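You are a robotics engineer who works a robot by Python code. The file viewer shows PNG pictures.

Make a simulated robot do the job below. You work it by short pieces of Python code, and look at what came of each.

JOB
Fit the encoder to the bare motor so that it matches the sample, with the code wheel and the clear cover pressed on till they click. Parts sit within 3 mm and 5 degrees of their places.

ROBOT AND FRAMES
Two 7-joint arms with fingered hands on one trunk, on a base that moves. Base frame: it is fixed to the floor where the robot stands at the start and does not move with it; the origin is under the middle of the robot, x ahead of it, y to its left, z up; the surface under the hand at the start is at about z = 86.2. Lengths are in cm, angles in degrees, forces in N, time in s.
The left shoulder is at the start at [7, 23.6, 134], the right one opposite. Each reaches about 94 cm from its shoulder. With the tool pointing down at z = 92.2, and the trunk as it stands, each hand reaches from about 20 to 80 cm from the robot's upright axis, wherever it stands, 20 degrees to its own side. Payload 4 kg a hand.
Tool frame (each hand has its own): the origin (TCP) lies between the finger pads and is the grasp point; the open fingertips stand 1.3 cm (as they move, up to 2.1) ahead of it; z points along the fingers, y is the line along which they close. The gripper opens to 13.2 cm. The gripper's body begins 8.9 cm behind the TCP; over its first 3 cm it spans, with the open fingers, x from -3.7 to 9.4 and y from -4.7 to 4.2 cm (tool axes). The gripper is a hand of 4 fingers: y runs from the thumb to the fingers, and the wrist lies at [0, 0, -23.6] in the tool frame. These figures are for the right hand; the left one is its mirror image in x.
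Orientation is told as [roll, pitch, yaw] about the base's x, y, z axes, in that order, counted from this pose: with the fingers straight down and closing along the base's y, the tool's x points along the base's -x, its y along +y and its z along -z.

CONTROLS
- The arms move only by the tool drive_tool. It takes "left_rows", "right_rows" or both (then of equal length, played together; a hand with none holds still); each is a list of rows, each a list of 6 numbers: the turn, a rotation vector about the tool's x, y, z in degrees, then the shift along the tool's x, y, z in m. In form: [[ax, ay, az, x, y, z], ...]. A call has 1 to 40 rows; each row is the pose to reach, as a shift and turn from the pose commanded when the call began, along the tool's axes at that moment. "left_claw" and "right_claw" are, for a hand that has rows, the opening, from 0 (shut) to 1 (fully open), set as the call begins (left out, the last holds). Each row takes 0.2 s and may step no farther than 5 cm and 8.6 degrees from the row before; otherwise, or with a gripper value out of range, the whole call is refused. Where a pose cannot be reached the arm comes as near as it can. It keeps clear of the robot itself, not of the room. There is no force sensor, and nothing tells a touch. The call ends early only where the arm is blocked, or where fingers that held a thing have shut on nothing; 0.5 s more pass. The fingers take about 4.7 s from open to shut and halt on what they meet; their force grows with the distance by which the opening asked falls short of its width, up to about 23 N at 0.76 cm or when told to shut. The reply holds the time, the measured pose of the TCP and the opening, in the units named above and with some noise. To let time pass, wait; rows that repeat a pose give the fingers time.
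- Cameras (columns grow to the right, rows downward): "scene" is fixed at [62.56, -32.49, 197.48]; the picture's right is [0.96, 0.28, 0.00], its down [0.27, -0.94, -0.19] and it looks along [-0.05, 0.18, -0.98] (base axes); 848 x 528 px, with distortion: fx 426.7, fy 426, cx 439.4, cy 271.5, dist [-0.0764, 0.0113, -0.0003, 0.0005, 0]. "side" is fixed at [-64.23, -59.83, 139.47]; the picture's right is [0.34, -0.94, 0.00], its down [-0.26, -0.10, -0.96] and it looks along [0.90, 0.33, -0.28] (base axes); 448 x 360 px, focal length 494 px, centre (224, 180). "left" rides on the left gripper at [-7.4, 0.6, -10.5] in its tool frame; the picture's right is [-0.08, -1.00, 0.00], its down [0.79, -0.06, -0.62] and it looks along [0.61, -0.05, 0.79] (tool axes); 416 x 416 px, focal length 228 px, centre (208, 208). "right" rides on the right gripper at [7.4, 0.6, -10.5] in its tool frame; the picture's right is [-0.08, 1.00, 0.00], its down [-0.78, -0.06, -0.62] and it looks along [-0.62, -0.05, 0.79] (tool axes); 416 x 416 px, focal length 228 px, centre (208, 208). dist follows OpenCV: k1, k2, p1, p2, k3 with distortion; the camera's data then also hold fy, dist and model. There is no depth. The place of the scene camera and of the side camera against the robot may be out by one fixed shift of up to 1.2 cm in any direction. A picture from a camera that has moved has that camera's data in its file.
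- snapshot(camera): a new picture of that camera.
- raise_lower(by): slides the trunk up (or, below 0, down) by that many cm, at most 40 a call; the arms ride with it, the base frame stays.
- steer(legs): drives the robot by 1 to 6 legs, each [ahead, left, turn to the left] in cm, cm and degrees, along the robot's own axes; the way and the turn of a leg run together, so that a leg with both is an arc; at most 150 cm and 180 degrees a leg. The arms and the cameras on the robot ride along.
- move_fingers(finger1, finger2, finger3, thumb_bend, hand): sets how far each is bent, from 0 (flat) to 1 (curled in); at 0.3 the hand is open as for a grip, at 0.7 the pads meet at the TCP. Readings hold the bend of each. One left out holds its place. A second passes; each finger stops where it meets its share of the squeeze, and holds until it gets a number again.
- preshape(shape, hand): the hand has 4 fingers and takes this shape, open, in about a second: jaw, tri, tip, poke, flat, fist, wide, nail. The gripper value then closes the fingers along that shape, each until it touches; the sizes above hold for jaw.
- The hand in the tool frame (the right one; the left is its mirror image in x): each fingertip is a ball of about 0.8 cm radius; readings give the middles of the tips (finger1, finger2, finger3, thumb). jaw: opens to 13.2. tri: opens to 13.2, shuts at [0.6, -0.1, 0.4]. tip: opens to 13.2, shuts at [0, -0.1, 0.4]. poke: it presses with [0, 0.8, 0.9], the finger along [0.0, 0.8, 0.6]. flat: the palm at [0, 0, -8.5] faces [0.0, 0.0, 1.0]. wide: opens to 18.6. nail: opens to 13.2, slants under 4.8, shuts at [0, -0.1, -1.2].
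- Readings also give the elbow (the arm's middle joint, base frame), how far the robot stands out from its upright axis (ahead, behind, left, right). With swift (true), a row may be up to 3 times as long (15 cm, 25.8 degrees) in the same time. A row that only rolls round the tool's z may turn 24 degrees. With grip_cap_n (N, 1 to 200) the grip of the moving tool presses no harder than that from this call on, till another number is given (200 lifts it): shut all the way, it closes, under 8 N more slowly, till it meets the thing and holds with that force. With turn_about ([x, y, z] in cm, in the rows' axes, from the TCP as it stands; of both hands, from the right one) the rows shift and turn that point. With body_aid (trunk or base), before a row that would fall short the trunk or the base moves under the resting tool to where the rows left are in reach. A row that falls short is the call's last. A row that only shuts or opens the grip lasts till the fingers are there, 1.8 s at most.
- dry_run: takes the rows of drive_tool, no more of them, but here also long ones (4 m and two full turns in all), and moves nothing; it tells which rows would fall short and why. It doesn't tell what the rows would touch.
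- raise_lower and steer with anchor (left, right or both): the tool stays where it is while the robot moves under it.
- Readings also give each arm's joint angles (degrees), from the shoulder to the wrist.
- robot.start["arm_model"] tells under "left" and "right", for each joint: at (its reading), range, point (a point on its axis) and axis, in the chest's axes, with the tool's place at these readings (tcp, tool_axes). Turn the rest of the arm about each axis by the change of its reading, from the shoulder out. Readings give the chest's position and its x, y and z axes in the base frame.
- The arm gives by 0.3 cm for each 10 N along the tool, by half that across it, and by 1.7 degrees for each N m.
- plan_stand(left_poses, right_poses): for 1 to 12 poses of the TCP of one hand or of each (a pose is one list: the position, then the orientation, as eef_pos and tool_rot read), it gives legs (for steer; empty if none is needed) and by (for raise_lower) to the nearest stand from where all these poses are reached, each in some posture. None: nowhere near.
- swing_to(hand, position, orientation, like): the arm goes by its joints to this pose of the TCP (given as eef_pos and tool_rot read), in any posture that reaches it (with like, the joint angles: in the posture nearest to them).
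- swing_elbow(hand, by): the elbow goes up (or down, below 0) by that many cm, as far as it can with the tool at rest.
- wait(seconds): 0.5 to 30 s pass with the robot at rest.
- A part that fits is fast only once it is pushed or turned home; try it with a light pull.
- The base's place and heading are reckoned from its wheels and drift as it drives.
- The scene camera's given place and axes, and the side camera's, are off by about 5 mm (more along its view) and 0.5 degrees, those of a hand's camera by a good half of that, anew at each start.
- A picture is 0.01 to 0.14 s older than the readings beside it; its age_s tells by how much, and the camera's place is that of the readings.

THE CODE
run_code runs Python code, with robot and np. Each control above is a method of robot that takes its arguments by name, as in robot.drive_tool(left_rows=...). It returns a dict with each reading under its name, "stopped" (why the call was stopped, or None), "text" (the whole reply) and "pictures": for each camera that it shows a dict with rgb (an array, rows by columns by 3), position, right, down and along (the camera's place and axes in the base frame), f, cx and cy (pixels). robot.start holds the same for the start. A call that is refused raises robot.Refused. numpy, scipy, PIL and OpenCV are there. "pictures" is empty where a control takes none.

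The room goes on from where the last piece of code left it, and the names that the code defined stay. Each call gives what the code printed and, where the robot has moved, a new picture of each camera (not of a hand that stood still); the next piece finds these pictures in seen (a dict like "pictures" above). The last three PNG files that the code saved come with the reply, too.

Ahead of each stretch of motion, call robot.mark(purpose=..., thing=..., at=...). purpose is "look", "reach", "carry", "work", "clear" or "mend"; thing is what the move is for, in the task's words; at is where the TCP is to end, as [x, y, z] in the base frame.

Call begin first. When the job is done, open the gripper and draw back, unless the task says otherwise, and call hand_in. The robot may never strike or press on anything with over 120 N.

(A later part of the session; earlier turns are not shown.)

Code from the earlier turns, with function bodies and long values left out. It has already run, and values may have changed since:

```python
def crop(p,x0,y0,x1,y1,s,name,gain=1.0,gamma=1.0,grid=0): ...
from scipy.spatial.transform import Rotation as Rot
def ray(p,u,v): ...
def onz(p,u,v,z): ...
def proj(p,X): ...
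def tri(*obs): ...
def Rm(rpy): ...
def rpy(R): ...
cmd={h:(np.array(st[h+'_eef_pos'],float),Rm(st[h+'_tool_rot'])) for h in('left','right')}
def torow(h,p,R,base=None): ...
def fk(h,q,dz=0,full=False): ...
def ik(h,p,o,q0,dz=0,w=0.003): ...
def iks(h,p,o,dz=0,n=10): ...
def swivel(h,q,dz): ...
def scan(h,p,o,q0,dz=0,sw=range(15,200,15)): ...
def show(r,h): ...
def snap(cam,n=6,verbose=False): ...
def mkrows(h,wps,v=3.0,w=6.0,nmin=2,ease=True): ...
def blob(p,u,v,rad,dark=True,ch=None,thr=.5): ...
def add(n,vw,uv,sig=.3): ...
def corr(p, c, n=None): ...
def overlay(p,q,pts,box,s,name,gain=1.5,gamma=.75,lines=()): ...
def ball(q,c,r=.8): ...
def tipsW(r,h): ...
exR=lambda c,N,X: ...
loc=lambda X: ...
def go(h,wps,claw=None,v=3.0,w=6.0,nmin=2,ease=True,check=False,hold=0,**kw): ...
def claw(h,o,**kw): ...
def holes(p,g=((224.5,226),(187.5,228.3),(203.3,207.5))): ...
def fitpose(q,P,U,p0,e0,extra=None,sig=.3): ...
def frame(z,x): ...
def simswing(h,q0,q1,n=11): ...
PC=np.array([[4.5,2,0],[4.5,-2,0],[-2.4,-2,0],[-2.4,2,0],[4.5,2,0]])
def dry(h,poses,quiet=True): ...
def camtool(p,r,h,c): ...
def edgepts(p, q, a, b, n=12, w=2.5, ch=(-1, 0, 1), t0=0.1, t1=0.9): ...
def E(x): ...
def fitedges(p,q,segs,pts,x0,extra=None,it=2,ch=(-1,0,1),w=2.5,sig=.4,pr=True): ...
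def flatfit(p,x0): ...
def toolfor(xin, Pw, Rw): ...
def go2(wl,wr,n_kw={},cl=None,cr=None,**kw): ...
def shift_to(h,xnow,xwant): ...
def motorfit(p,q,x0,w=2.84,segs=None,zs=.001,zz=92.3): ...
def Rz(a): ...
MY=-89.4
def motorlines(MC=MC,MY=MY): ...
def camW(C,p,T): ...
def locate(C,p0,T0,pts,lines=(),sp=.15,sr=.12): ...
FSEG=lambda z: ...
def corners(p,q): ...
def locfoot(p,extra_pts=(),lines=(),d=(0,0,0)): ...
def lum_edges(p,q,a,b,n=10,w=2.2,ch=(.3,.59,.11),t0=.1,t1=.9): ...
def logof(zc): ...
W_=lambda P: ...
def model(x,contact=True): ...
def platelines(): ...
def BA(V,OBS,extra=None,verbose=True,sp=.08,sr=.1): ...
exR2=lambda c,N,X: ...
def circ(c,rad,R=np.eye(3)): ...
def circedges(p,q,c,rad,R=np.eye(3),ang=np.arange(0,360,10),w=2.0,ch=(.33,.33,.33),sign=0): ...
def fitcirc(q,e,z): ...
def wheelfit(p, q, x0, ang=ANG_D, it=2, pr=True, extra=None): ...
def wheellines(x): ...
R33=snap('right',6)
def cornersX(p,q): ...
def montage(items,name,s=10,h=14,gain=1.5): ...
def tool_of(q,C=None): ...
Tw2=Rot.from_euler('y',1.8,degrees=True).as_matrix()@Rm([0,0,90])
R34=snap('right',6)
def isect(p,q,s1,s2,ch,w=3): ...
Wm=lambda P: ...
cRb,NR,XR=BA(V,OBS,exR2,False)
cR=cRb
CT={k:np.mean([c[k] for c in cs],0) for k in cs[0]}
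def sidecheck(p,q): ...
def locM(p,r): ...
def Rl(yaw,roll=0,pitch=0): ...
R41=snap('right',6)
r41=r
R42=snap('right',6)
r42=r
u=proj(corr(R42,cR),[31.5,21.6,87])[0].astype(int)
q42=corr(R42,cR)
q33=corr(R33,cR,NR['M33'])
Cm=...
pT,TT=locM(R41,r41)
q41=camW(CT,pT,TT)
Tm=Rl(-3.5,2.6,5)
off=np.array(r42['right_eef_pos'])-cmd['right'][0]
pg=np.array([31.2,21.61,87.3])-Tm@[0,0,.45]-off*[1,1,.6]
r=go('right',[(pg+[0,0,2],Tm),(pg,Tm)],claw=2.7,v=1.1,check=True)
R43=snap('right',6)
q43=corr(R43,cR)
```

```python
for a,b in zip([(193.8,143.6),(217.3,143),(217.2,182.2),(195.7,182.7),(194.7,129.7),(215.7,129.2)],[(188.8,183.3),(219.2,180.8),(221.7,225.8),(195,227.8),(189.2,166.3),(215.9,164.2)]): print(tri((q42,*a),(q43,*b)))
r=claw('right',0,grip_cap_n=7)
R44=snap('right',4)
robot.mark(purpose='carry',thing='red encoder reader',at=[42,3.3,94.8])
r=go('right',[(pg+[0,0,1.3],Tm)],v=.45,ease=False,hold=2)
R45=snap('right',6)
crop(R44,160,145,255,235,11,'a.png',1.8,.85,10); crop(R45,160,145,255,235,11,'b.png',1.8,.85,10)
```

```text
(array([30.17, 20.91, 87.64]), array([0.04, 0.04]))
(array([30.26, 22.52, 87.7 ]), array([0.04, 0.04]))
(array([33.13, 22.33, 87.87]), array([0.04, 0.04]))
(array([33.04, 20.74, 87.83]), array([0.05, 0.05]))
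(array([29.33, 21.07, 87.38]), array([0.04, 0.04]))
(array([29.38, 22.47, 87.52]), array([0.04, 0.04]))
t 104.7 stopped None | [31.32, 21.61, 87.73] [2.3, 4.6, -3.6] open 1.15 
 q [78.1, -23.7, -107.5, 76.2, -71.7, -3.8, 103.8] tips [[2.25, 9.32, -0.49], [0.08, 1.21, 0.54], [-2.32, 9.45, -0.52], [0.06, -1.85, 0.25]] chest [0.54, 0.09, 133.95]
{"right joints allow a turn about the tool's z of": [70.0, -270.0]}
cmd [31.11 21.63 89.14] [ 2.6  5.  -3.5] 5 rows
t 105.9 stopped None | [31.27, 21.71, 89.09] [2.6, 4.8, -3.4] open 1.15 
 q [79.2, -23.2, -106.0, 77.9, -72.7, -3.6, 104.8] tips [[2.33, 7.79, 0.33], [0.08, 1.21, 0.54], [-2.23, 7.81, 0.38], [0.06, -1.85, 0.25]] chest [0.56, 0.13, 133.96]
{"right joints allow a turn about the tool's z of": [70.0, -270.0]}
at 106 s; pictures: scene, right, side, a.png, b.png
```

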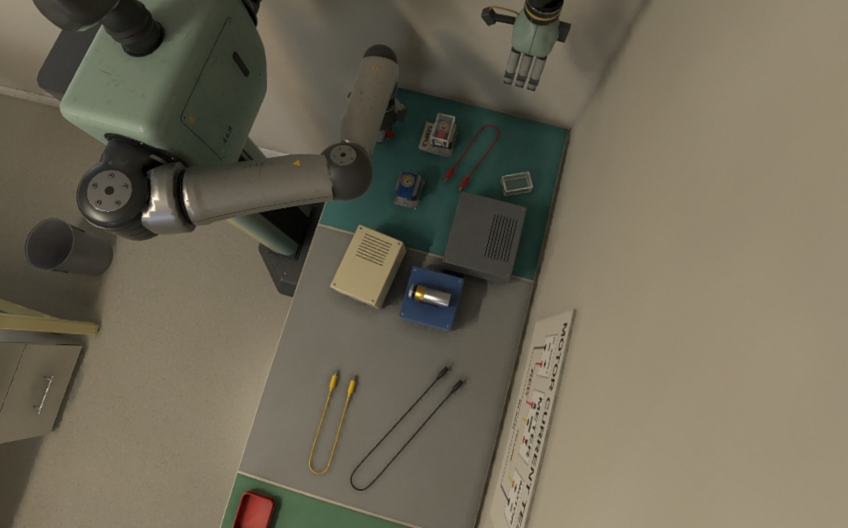

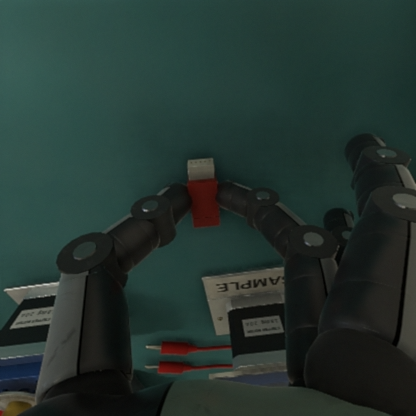

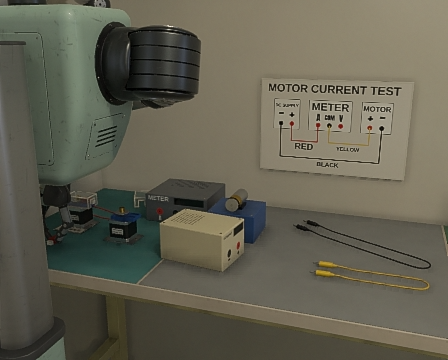

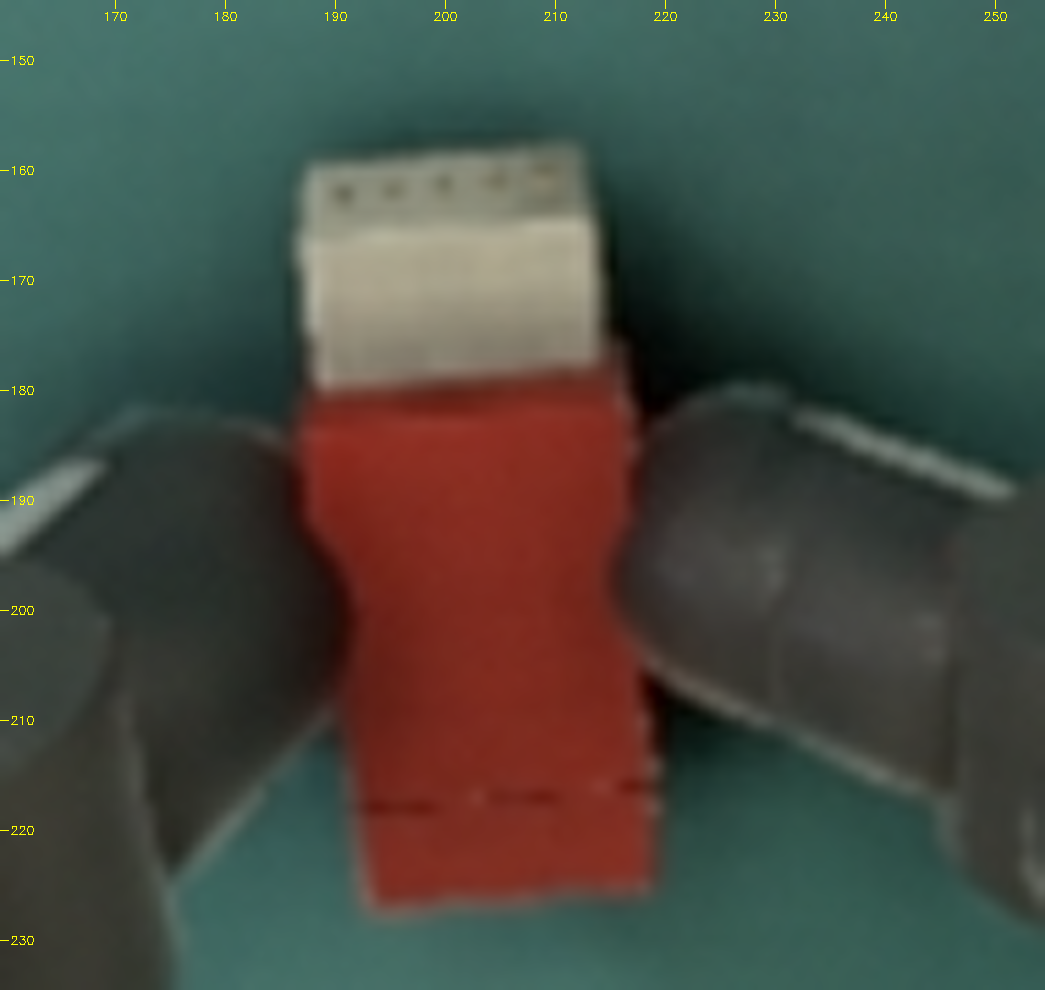

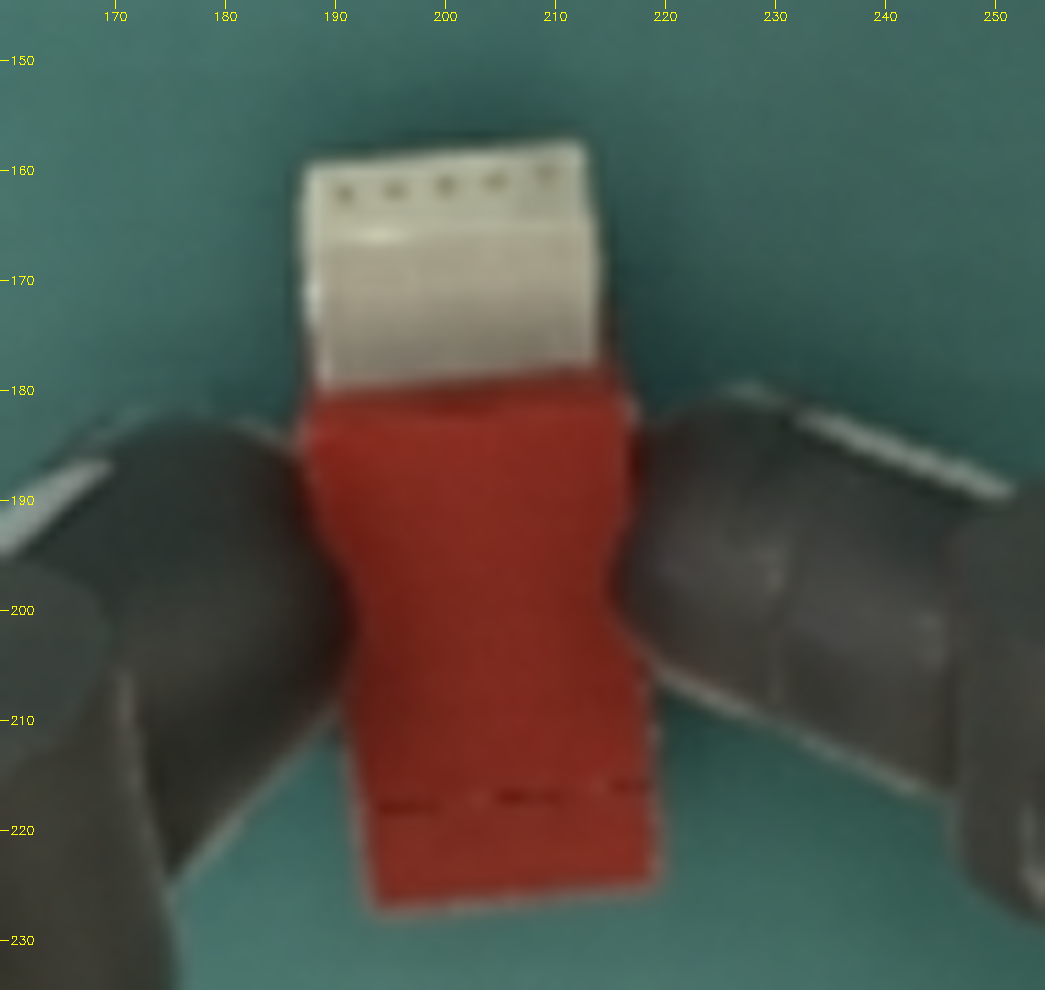

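```python
Tt=Rm([2.4,4.7,-3.5]); pt=np.array([31.28,21.62,87.73]); em=Rot.from_matrix(Tt.T@Rz(180-3.7)).as_euler('xyz',degrees=True)
f0=onz(camW(CT,pt,Tt),206.3,226.2,87.62); m0=np.r_[Tt.T@(f0-pt),em]; print(m0)
MP=np.array([[0,.78,0],[0,-.78,0],[2.98,.78,0],[2.98,-.78,0],[3.8,.72,-.33],[3.8,-.72,-.33]])
mi=fitpose(CT,MP,[(193.2,227.4),(219.3,225.1),(186.7,183.3),(217,180.8),(187,166.3),(213.8,164.2)],m0[:3],m0[3:],lambda x,R:[(x[2]-m0[2])/.05,(x[3]-m0[3])/.5,(x[4]-m0[4])/.5])
PL=np.array([42.0,7.40,93.12])
def modpose(xf,h,lat=0): return toolfor(mi,PL+Rz(MY)@[xf,lat,1.42+h],Rz(MY))
pm,Tm2=modpose(2.3,.9); off=np.array([.24,0,-.13]); print(pm,rpy(Tm2))
r=go('right',[(pg+[.3,-.6,8],Tm),([36,11,98],Rl(45,2.6,5)),(pm-off+[-.5,0,1.8],Tm2),(pm-off,Tm2)],v=2,w=6,check=True)
R46=snap('right',6); r46=r; pT,TT=locM(R46,r); q46=camW(CT,pT,TT)
print('module front-top in plate frame',(pT+TT@mi[:3]-PL)@Rz(MY),Rot.from_matrix(TT@E(mi)).as_euler('xyz',degrees=True))
Wp=lambda P:np.array(P,float)@Rz(MY).T+PL
rails=[Wp([[4.4,s*.84,.4],[2.33,s*.84,.4],[2.33,s*1.16,.4],[4.4,s*1.16,.4],[4.4,s*.84,.4]]) for s in(1,-1)]
overlay(R46,q46,[],(150,135,260,235),10,'a.png',1.8,.85,rails+[Wp(PC*[4.4/4.5,1,1])])
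D2=snap('side',8); crop(D2,105,192,150,230,24,'c.png',1.3,.8,5)
```

```text
[  -1.85   -0.14   -0.05 -177.61   -4.7     0.  ]
pose [  -1.83   -0.15   -0.07 -177.58   -4.66    0.1 ] +- [0.03 0.01 0.03 0.46 0.42 0.24] rms px 0.26
[41.9   3.26 95.53] [ 2.43  4.65 90.9 ]
cmd [41.66  3.26 95.66] [ 2.43  4.65 90.9 ] 23 rows
t 110.9 stopped None | [41.89, 3.2, 95.61] [2.4, 4.5, 90.7] open 1.15 
 q [104.0, -2.7, -118.6, 100.5, -63.1, 11.7, 10.8] tips [[2.33, 7.79, 0.33], [0.08, 1.21, 0.54], [-2.23, 7.81, 0.38], [0.06, -1.85, 0.25]] chest [0.58, 0.08, 133.91]
{"right joints allow a turn about the tool's z of": [170.0, -190.0]}
d [ 0.    0.01 -0.11 -0.06  0.02  0.01] res [-0.29  0.09  0.13  0.1   0.05 -0.28  0.1  -0.07]
true [41.89  3.21 95.5 ] [ 2.42  4.56 90.71] true-cmd [ 0.23 -0.05 -0.16]
module front-top in plate frame [ 2.35 -0.01  2.3 ] [  0.01   0.09 -89.59]
at 111 s; pictures: scene, right, side, a.png, c.png
```

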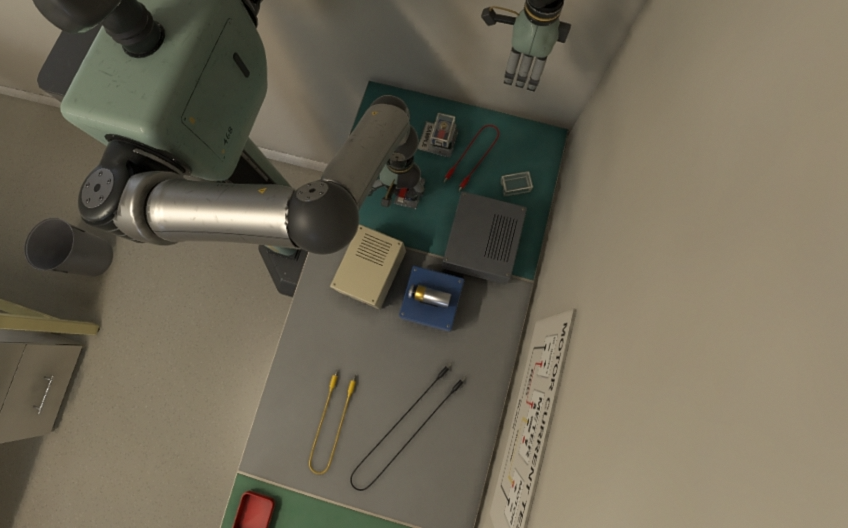

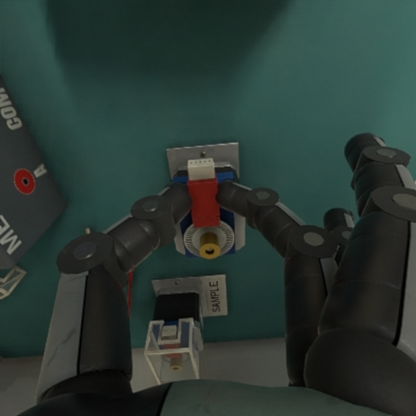

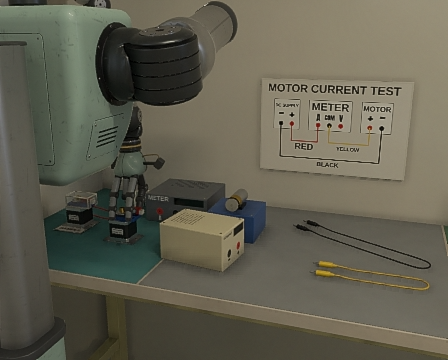

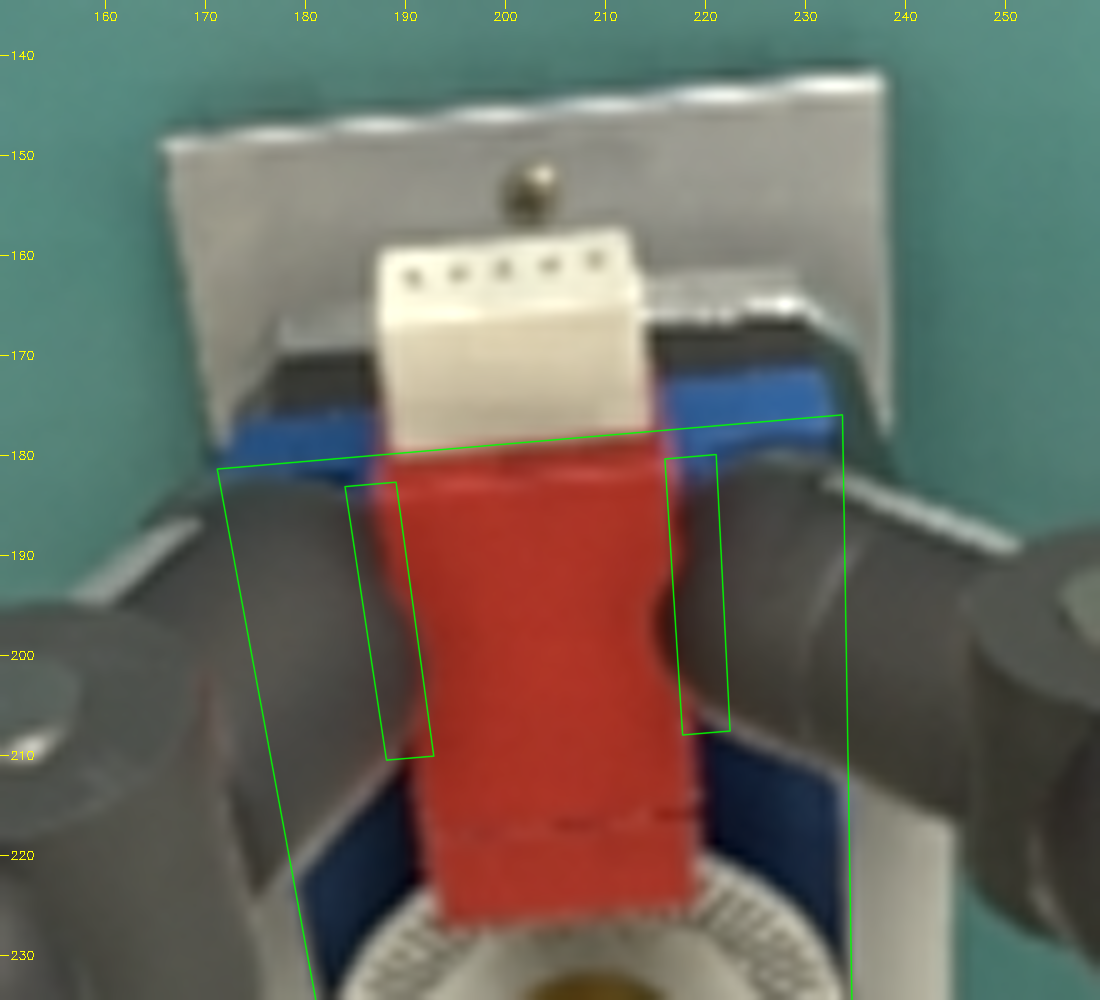

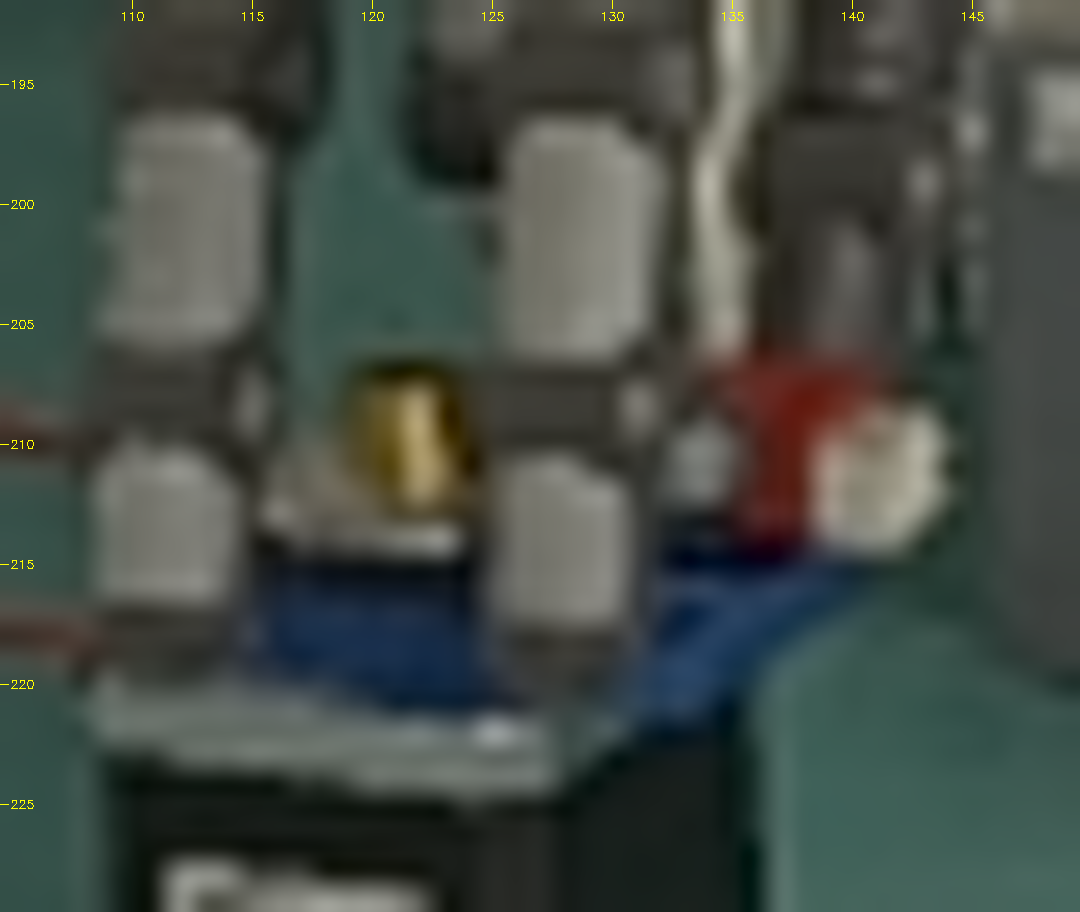

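```python
print('rails in R41',[((onz(q41,*u,PL[2]+.4)-PL)@Rz(MY)).round(2).tolist() for u in [(179.7,100),(211.9,96.5),(184.3,132),(214.6,129)]])
cur=(pT+TT@mi[:3]-PL)@Rz(MY); p0=cmd['right'][0]; d=Rz(MY)@(np.array([2.25,.02,1.42+.08])-cur)
robot.mark(purpose='work',thing='red encoder reader',at=[41.9,4.2,94.7])
r=go('right',[(p0+d*[1,1,.3],Tm2),(p0+d,Tm2)],v=.2,ease=False)
R47=snap('right',6); pT,TT=locM(R47,r); q47=camW(CT,pT,TT)
print('module front-top in plate frame',(pT+TT@mi[:3]-PL)@Rz(MY))
def mshift(p): return [np.round(np.subtract(blob(p,*u,2.2,True),blob(R46,*u,2.2,True)),2).tolist() for u in((190.8,162.2),(209.1,160.3))]
print(mshift(R47))
overlay(R47,q47,[],(150,135,260,255),9,'a.png',1.8,.85,[Wp(PC*[4.4/4.5,1,1])])
D2=snap('side',8); crop(D2,105,192,150,230,24,'c.png',1.3,.8,5)
```

```text
rails in R41 [[4.23, 1.03, 0.4], [4.24, -0.91, 0.4], [2.29, 1.04, 0.4], [2.29, -0.94, 0.4]]
cmd [41.69  3.37 94.86] [ 2.43  4.65 90.9 ] 5 rows
t 112.2 stopped None | [41.96, 3.46, 94.94] [2.3, 4.6, 90.6] open 1.15 
 q [103.3, -3.1, -119.0, 99.9, -62.8, 11.2, 10.7] tips [[2.33, 7.79, 0.33], [0.08, 1.21, 0.54], [-2.23, 7.81, 0.38], [0.06, -1.85, 0.25]] chest [0.55, 0.08, 133.92]
{"right joints allow a turn about the tool's z of": [170.0, -180.0]}
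d [-0.03 -0.05 -0.02 -0.01  0.01 -0.01] res [-0.01 -0.01  0.09 -0.04 -0.02 -0.03 -0.01 -0.04]
true [41.93  3.41 94.92] [ 2.31  4.61 90.59] true-cmd [0.24 0.05 0.06]
module front-top in plate frame [2.15 0.04 1.72]
[[0.1, 0.09], [0.01, 0.06]]
at 112 s; pictures: scene, right, side, a.png, c.png
```

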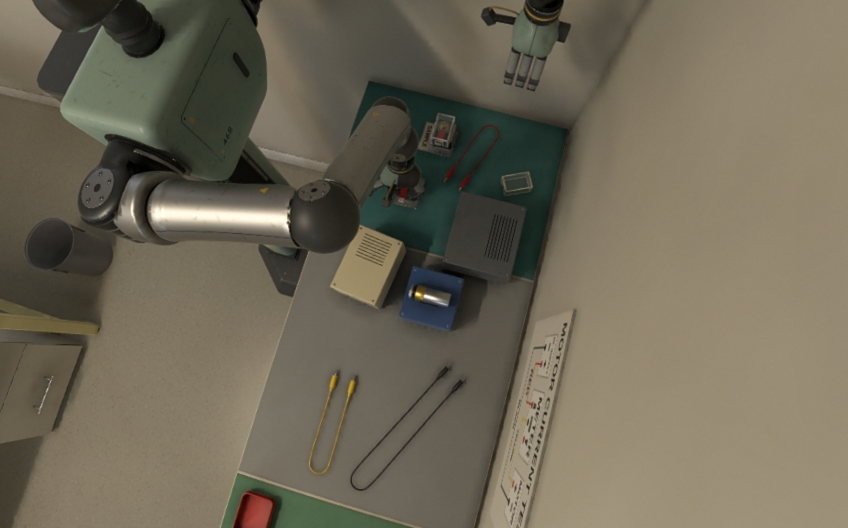

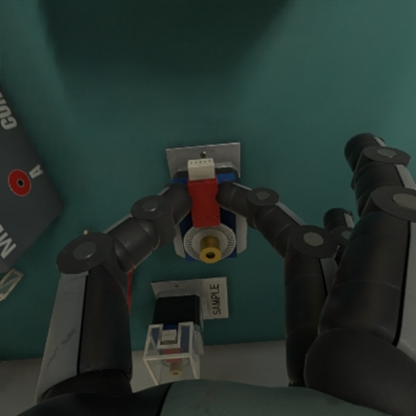

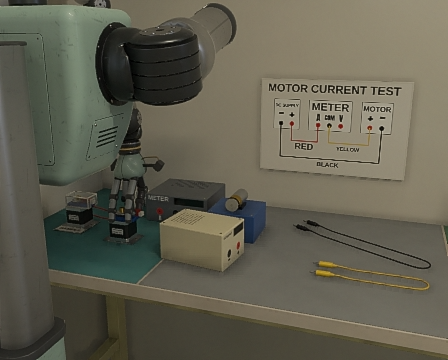

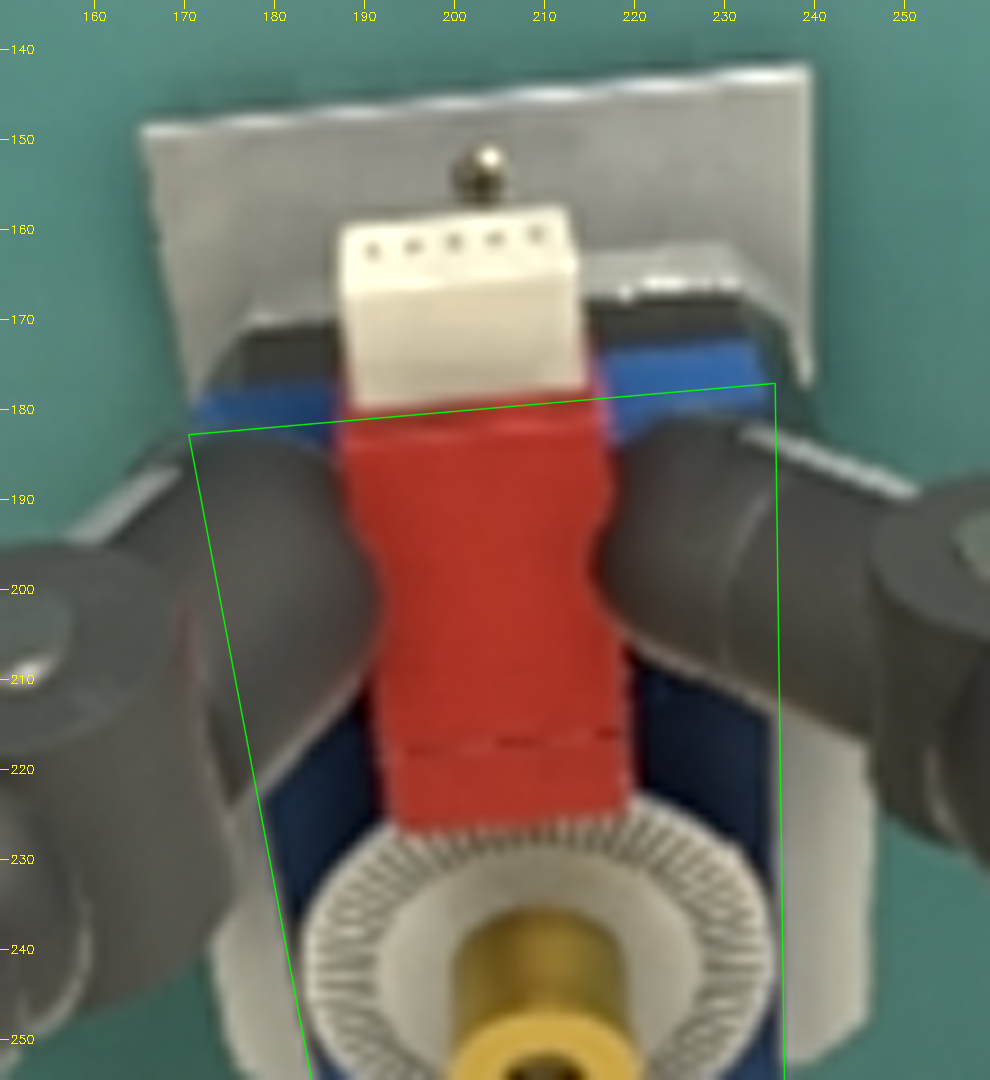

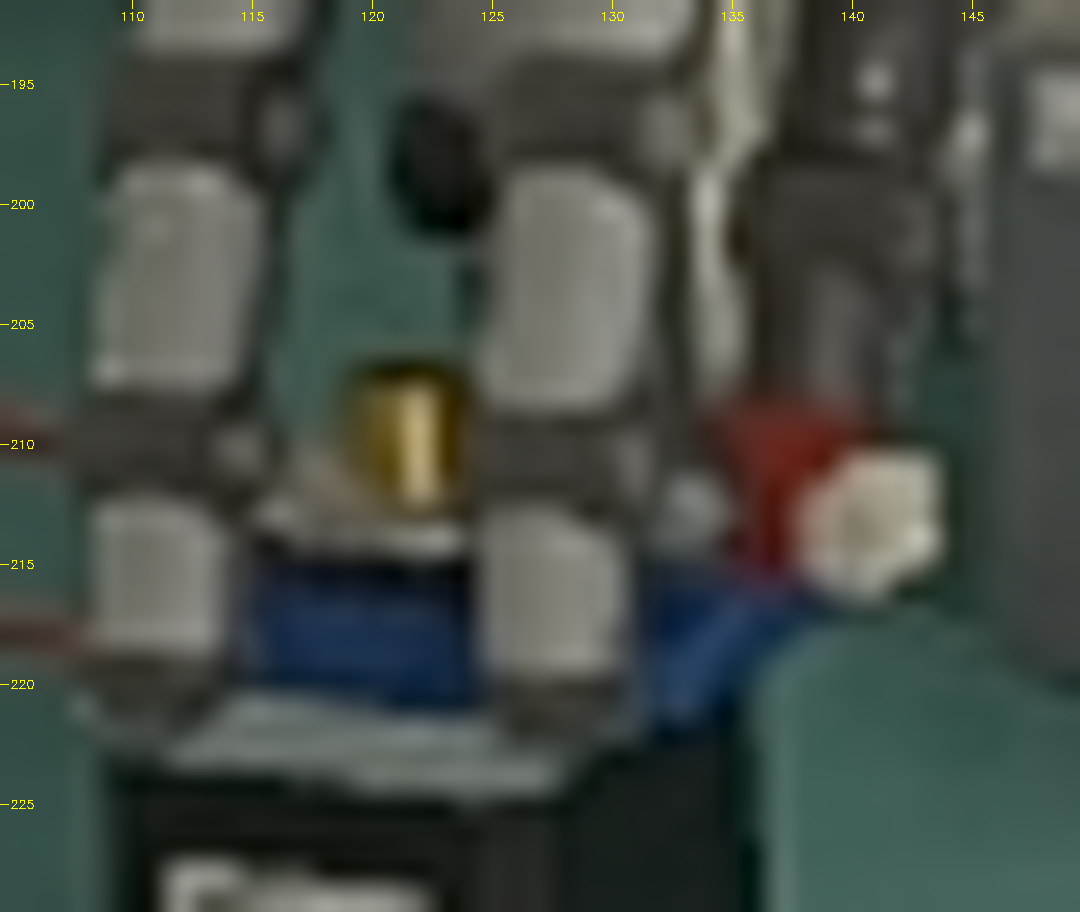

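```python
def mstep(d,v=.15,**kw):
    global r,pT,TT,RM
    r=go('right',[(cmd['right'][0]+d,Tm2)],v=v,ease=False,**kw)
    RM=snap('right',6); pT,TT=locM(RM,r); q=camW(CT,pT,TT)
    print('module front-top in plate frame',(pT+TT@mi[:3]-PL)@Rz(MY),'shift in hand',mshift(RM))
    overlay(RM,q,[],(150,125,260,265),8,'a.png',1.8,.85,[Wp(PC*[4.4/4.5,1,1]),Wp([[4.4,2,-.8],[4.4,-2,-.8]])])
    D2=snap('side',8); crop(D2,105,192,150,230,24,'c.png',1.3,.8,5)
mstep([0,-.03,-.17])
```

```text
cmd [41.69  3.34 94.69] [ 2.43  4.65 90.9 ] 2 rows
t 112.8 stopped None | [41.8, 3.46, 94.64] [2.3, 4.6, 90.6] open 1.15 
 q [103.0, -3.1, -119.2, 99.8, -62.7, 10.9, 10.6] tips [[2.33, 7.79, 0.33], [0.08, 1.21, 0.54], [-2.23, 7.81, 0.38], [0.06, -1.85, 0.25]] chest [0.56, 0.09, 133.91]
{"right joints allow a turn about the tool's z of": [170.0, -180.0]}
d [ 0.07 -0.06  0.01 -0.08 -0.05 -0.01] res [ 0.23 -0.04 -0.07  0.12  0.14 -0.31 -0.38  0.07]
true [41.87  3.4  94.65] [ 2.25  4.68 90.59] true-cmd [ 0.18  0.07 -0.04]
module front-top in plate frame [ 2.16 -0.02  1.44] shift in hand [[0.01, 0.16], [0.02, 0.07]]
at 113 s; pictures: scene, side, a.png, c.png
```

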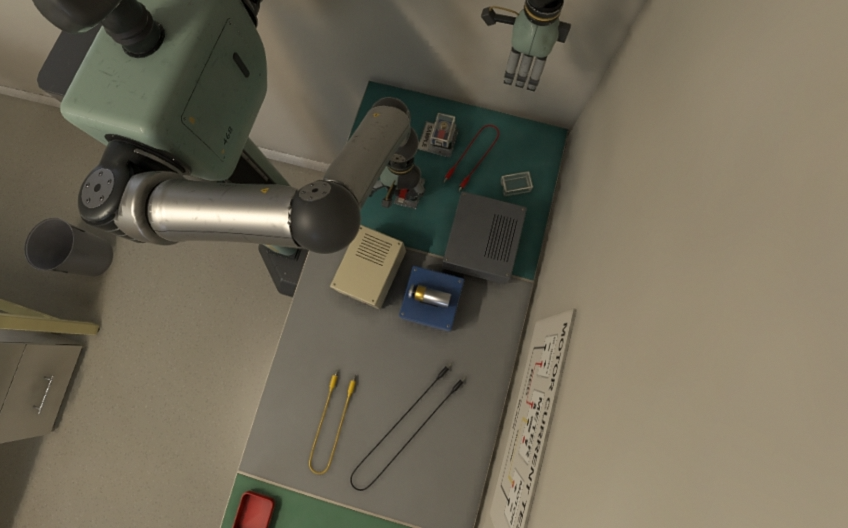

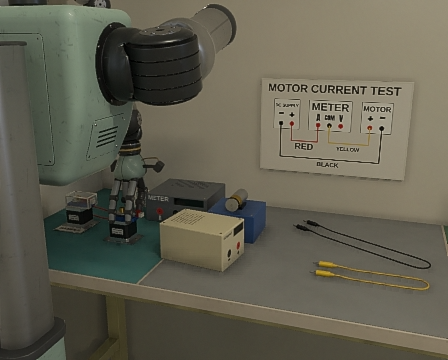

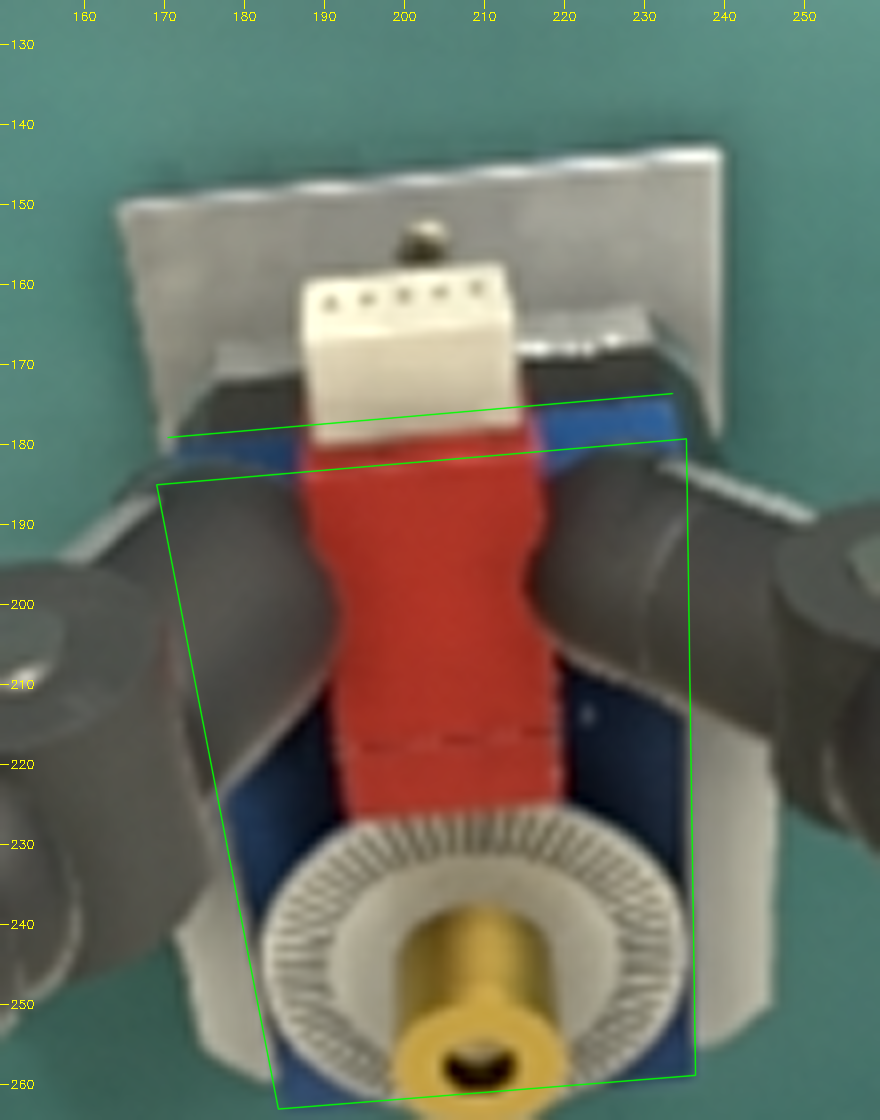

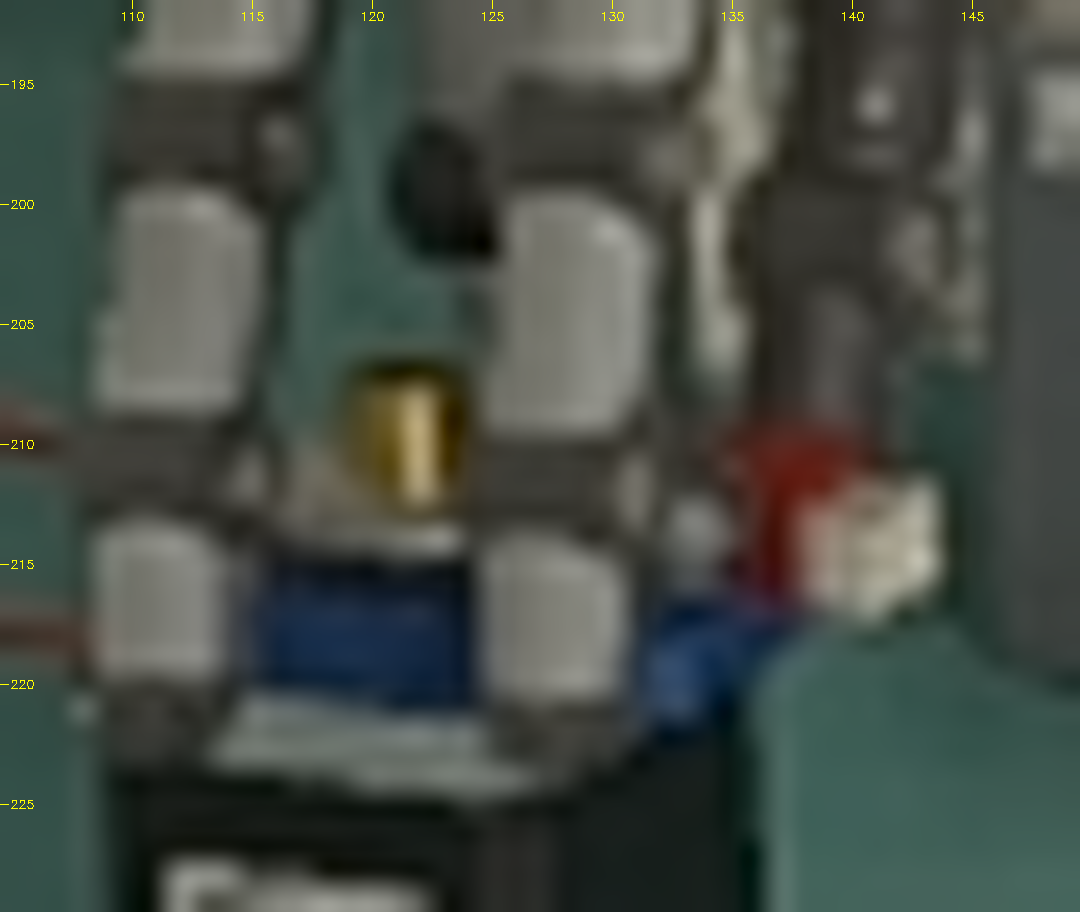

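```python
mstep([.03,.55,.03],v=.14)
```

```text
cmd [41.72  3.89 94.72] [ 2.43  4.65 90.9 ] 4 rows
t 114.1 stopped None | [41.87, 3.86, 94.69] [2.3, 4.6, 90.6] open 1.18 
 q [102.8, -3.9, -119.0, 98.8, -62.8, 11.2, 10.6] tips [[2.33, 7.79, 0.33], [0.08, 1.21, 0.54], [-2.23, 7.81, 0.38], [0.06, -1.85, 0.25]] chest [0.53, 0.07, 133.91]
{"right joints allow a turn about the tool's z of": [170.0, -170.0]}
d [ 0.04  0.02 -0.08 -0.08  0.   -0.03] res [ 0.07  0.11  0.12 -0.03 -0.22 -0.42 -0.1   0.17]
true [41.91  3.88 94.61] [ 2.3   4.68 90.57] true-cmd [ 0.2  -0.01 -0.11]
module front-top in plate frame [1.69 0.03 1.41] shift in hand [[-0.07, 0.11], [-0.17, 0.12]]
at 114 s; pictures: scene, right, side, a.png, c.png
```

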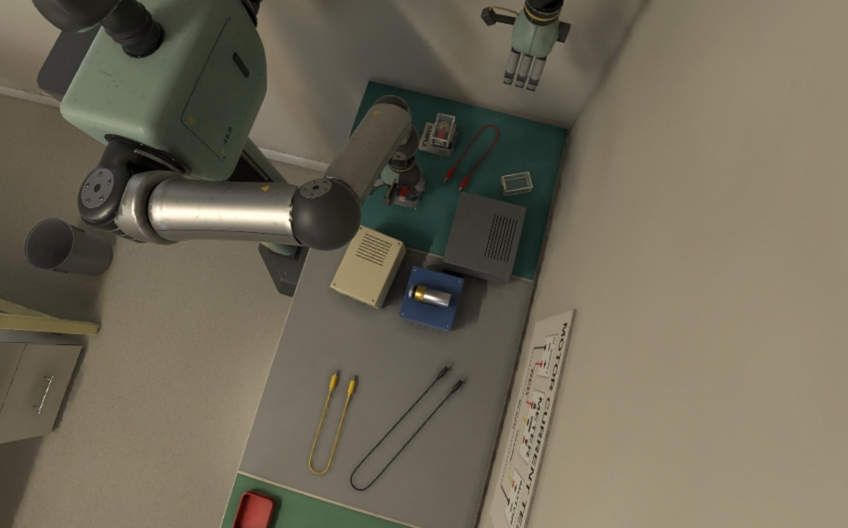

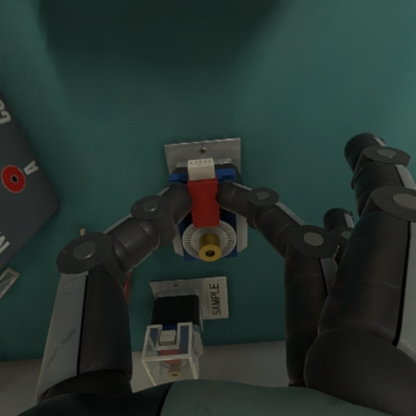

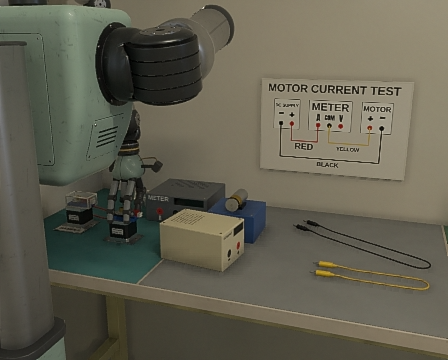

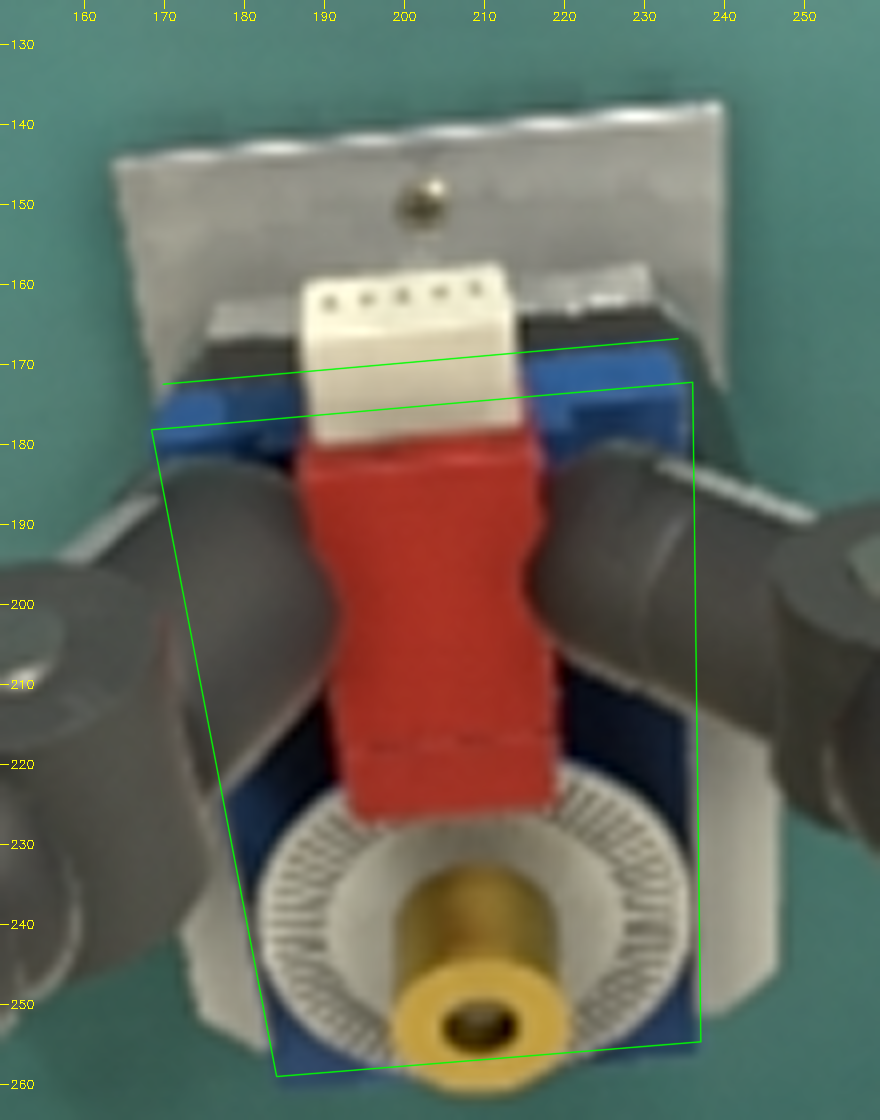

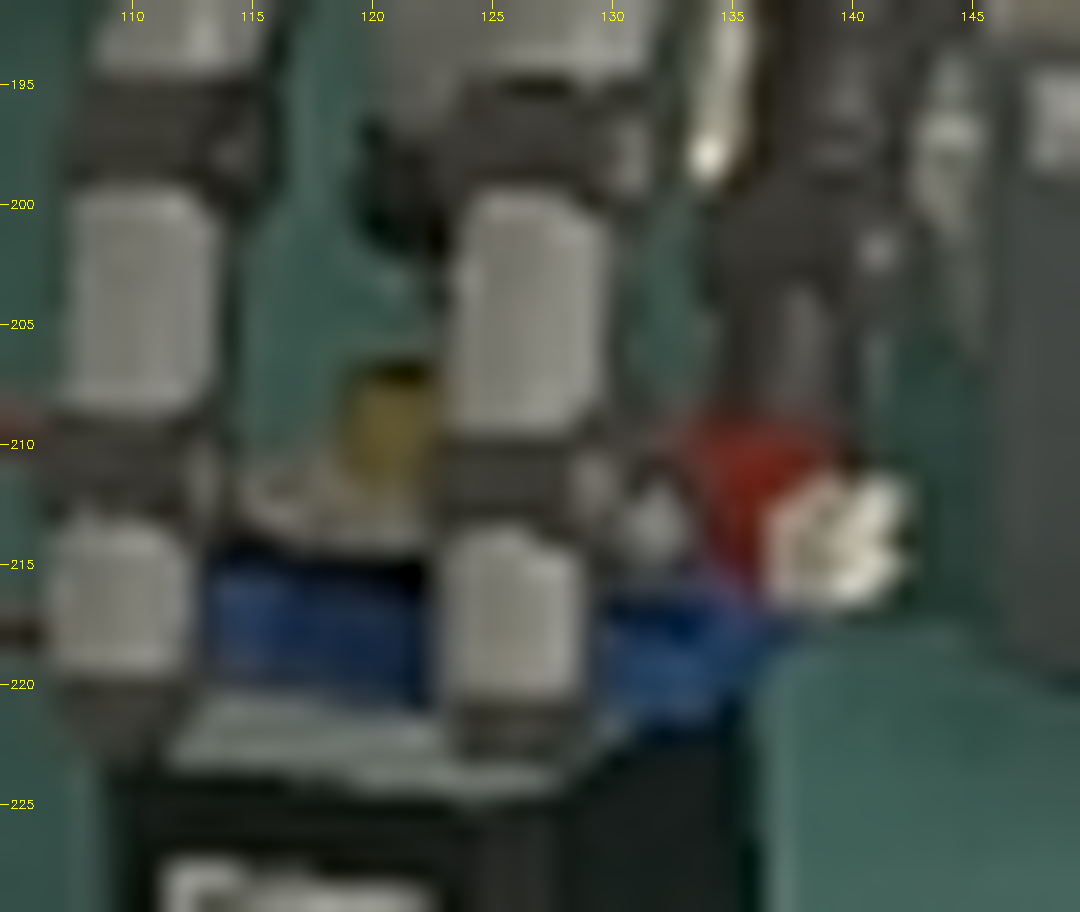

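```python
mstep([0,.47,0],v=.14)
```

```text
cmd [41.72  4.36 94.72] [ 2.43  4.65 90.9 ] 4 rows
t 115.1 stopped None | [42.03, 4.32, 94.61] [2.3, 4.6, 90.7] open 1.18 
 q [102.7, -4.6, -118.8, 97.9, -63.0, 11.6, 10.5] tips [[2.33, 7.79, 0.33], [0.08, 1.21, 0.54], [-2.23, 7.81, 0.38], [0.06, -1.85, 0.25]] chest [0.52, -0.05, 133.89]
{"right joints allow a turn about the tool's z of": [170.0, -170.0]}
d [-0.1   0.   -0.   -0.08  0.02 -0.04] res [ 0.11  0.05  0.41  0.18 -0.   -0.4  -0.27  0.06]
true [41.93  4.32 94.61] [ 2.32  4.68 90.67] true-cmd [ 0.21 -0.03 -0.11]
module front-top in plate frame [1.24 0.04 1.4 ] shift in hand [[-0.12, 0.01], [-0.04, -0.01]]
at 115 s; pictures: scene, right, side, a.png, c.png
```

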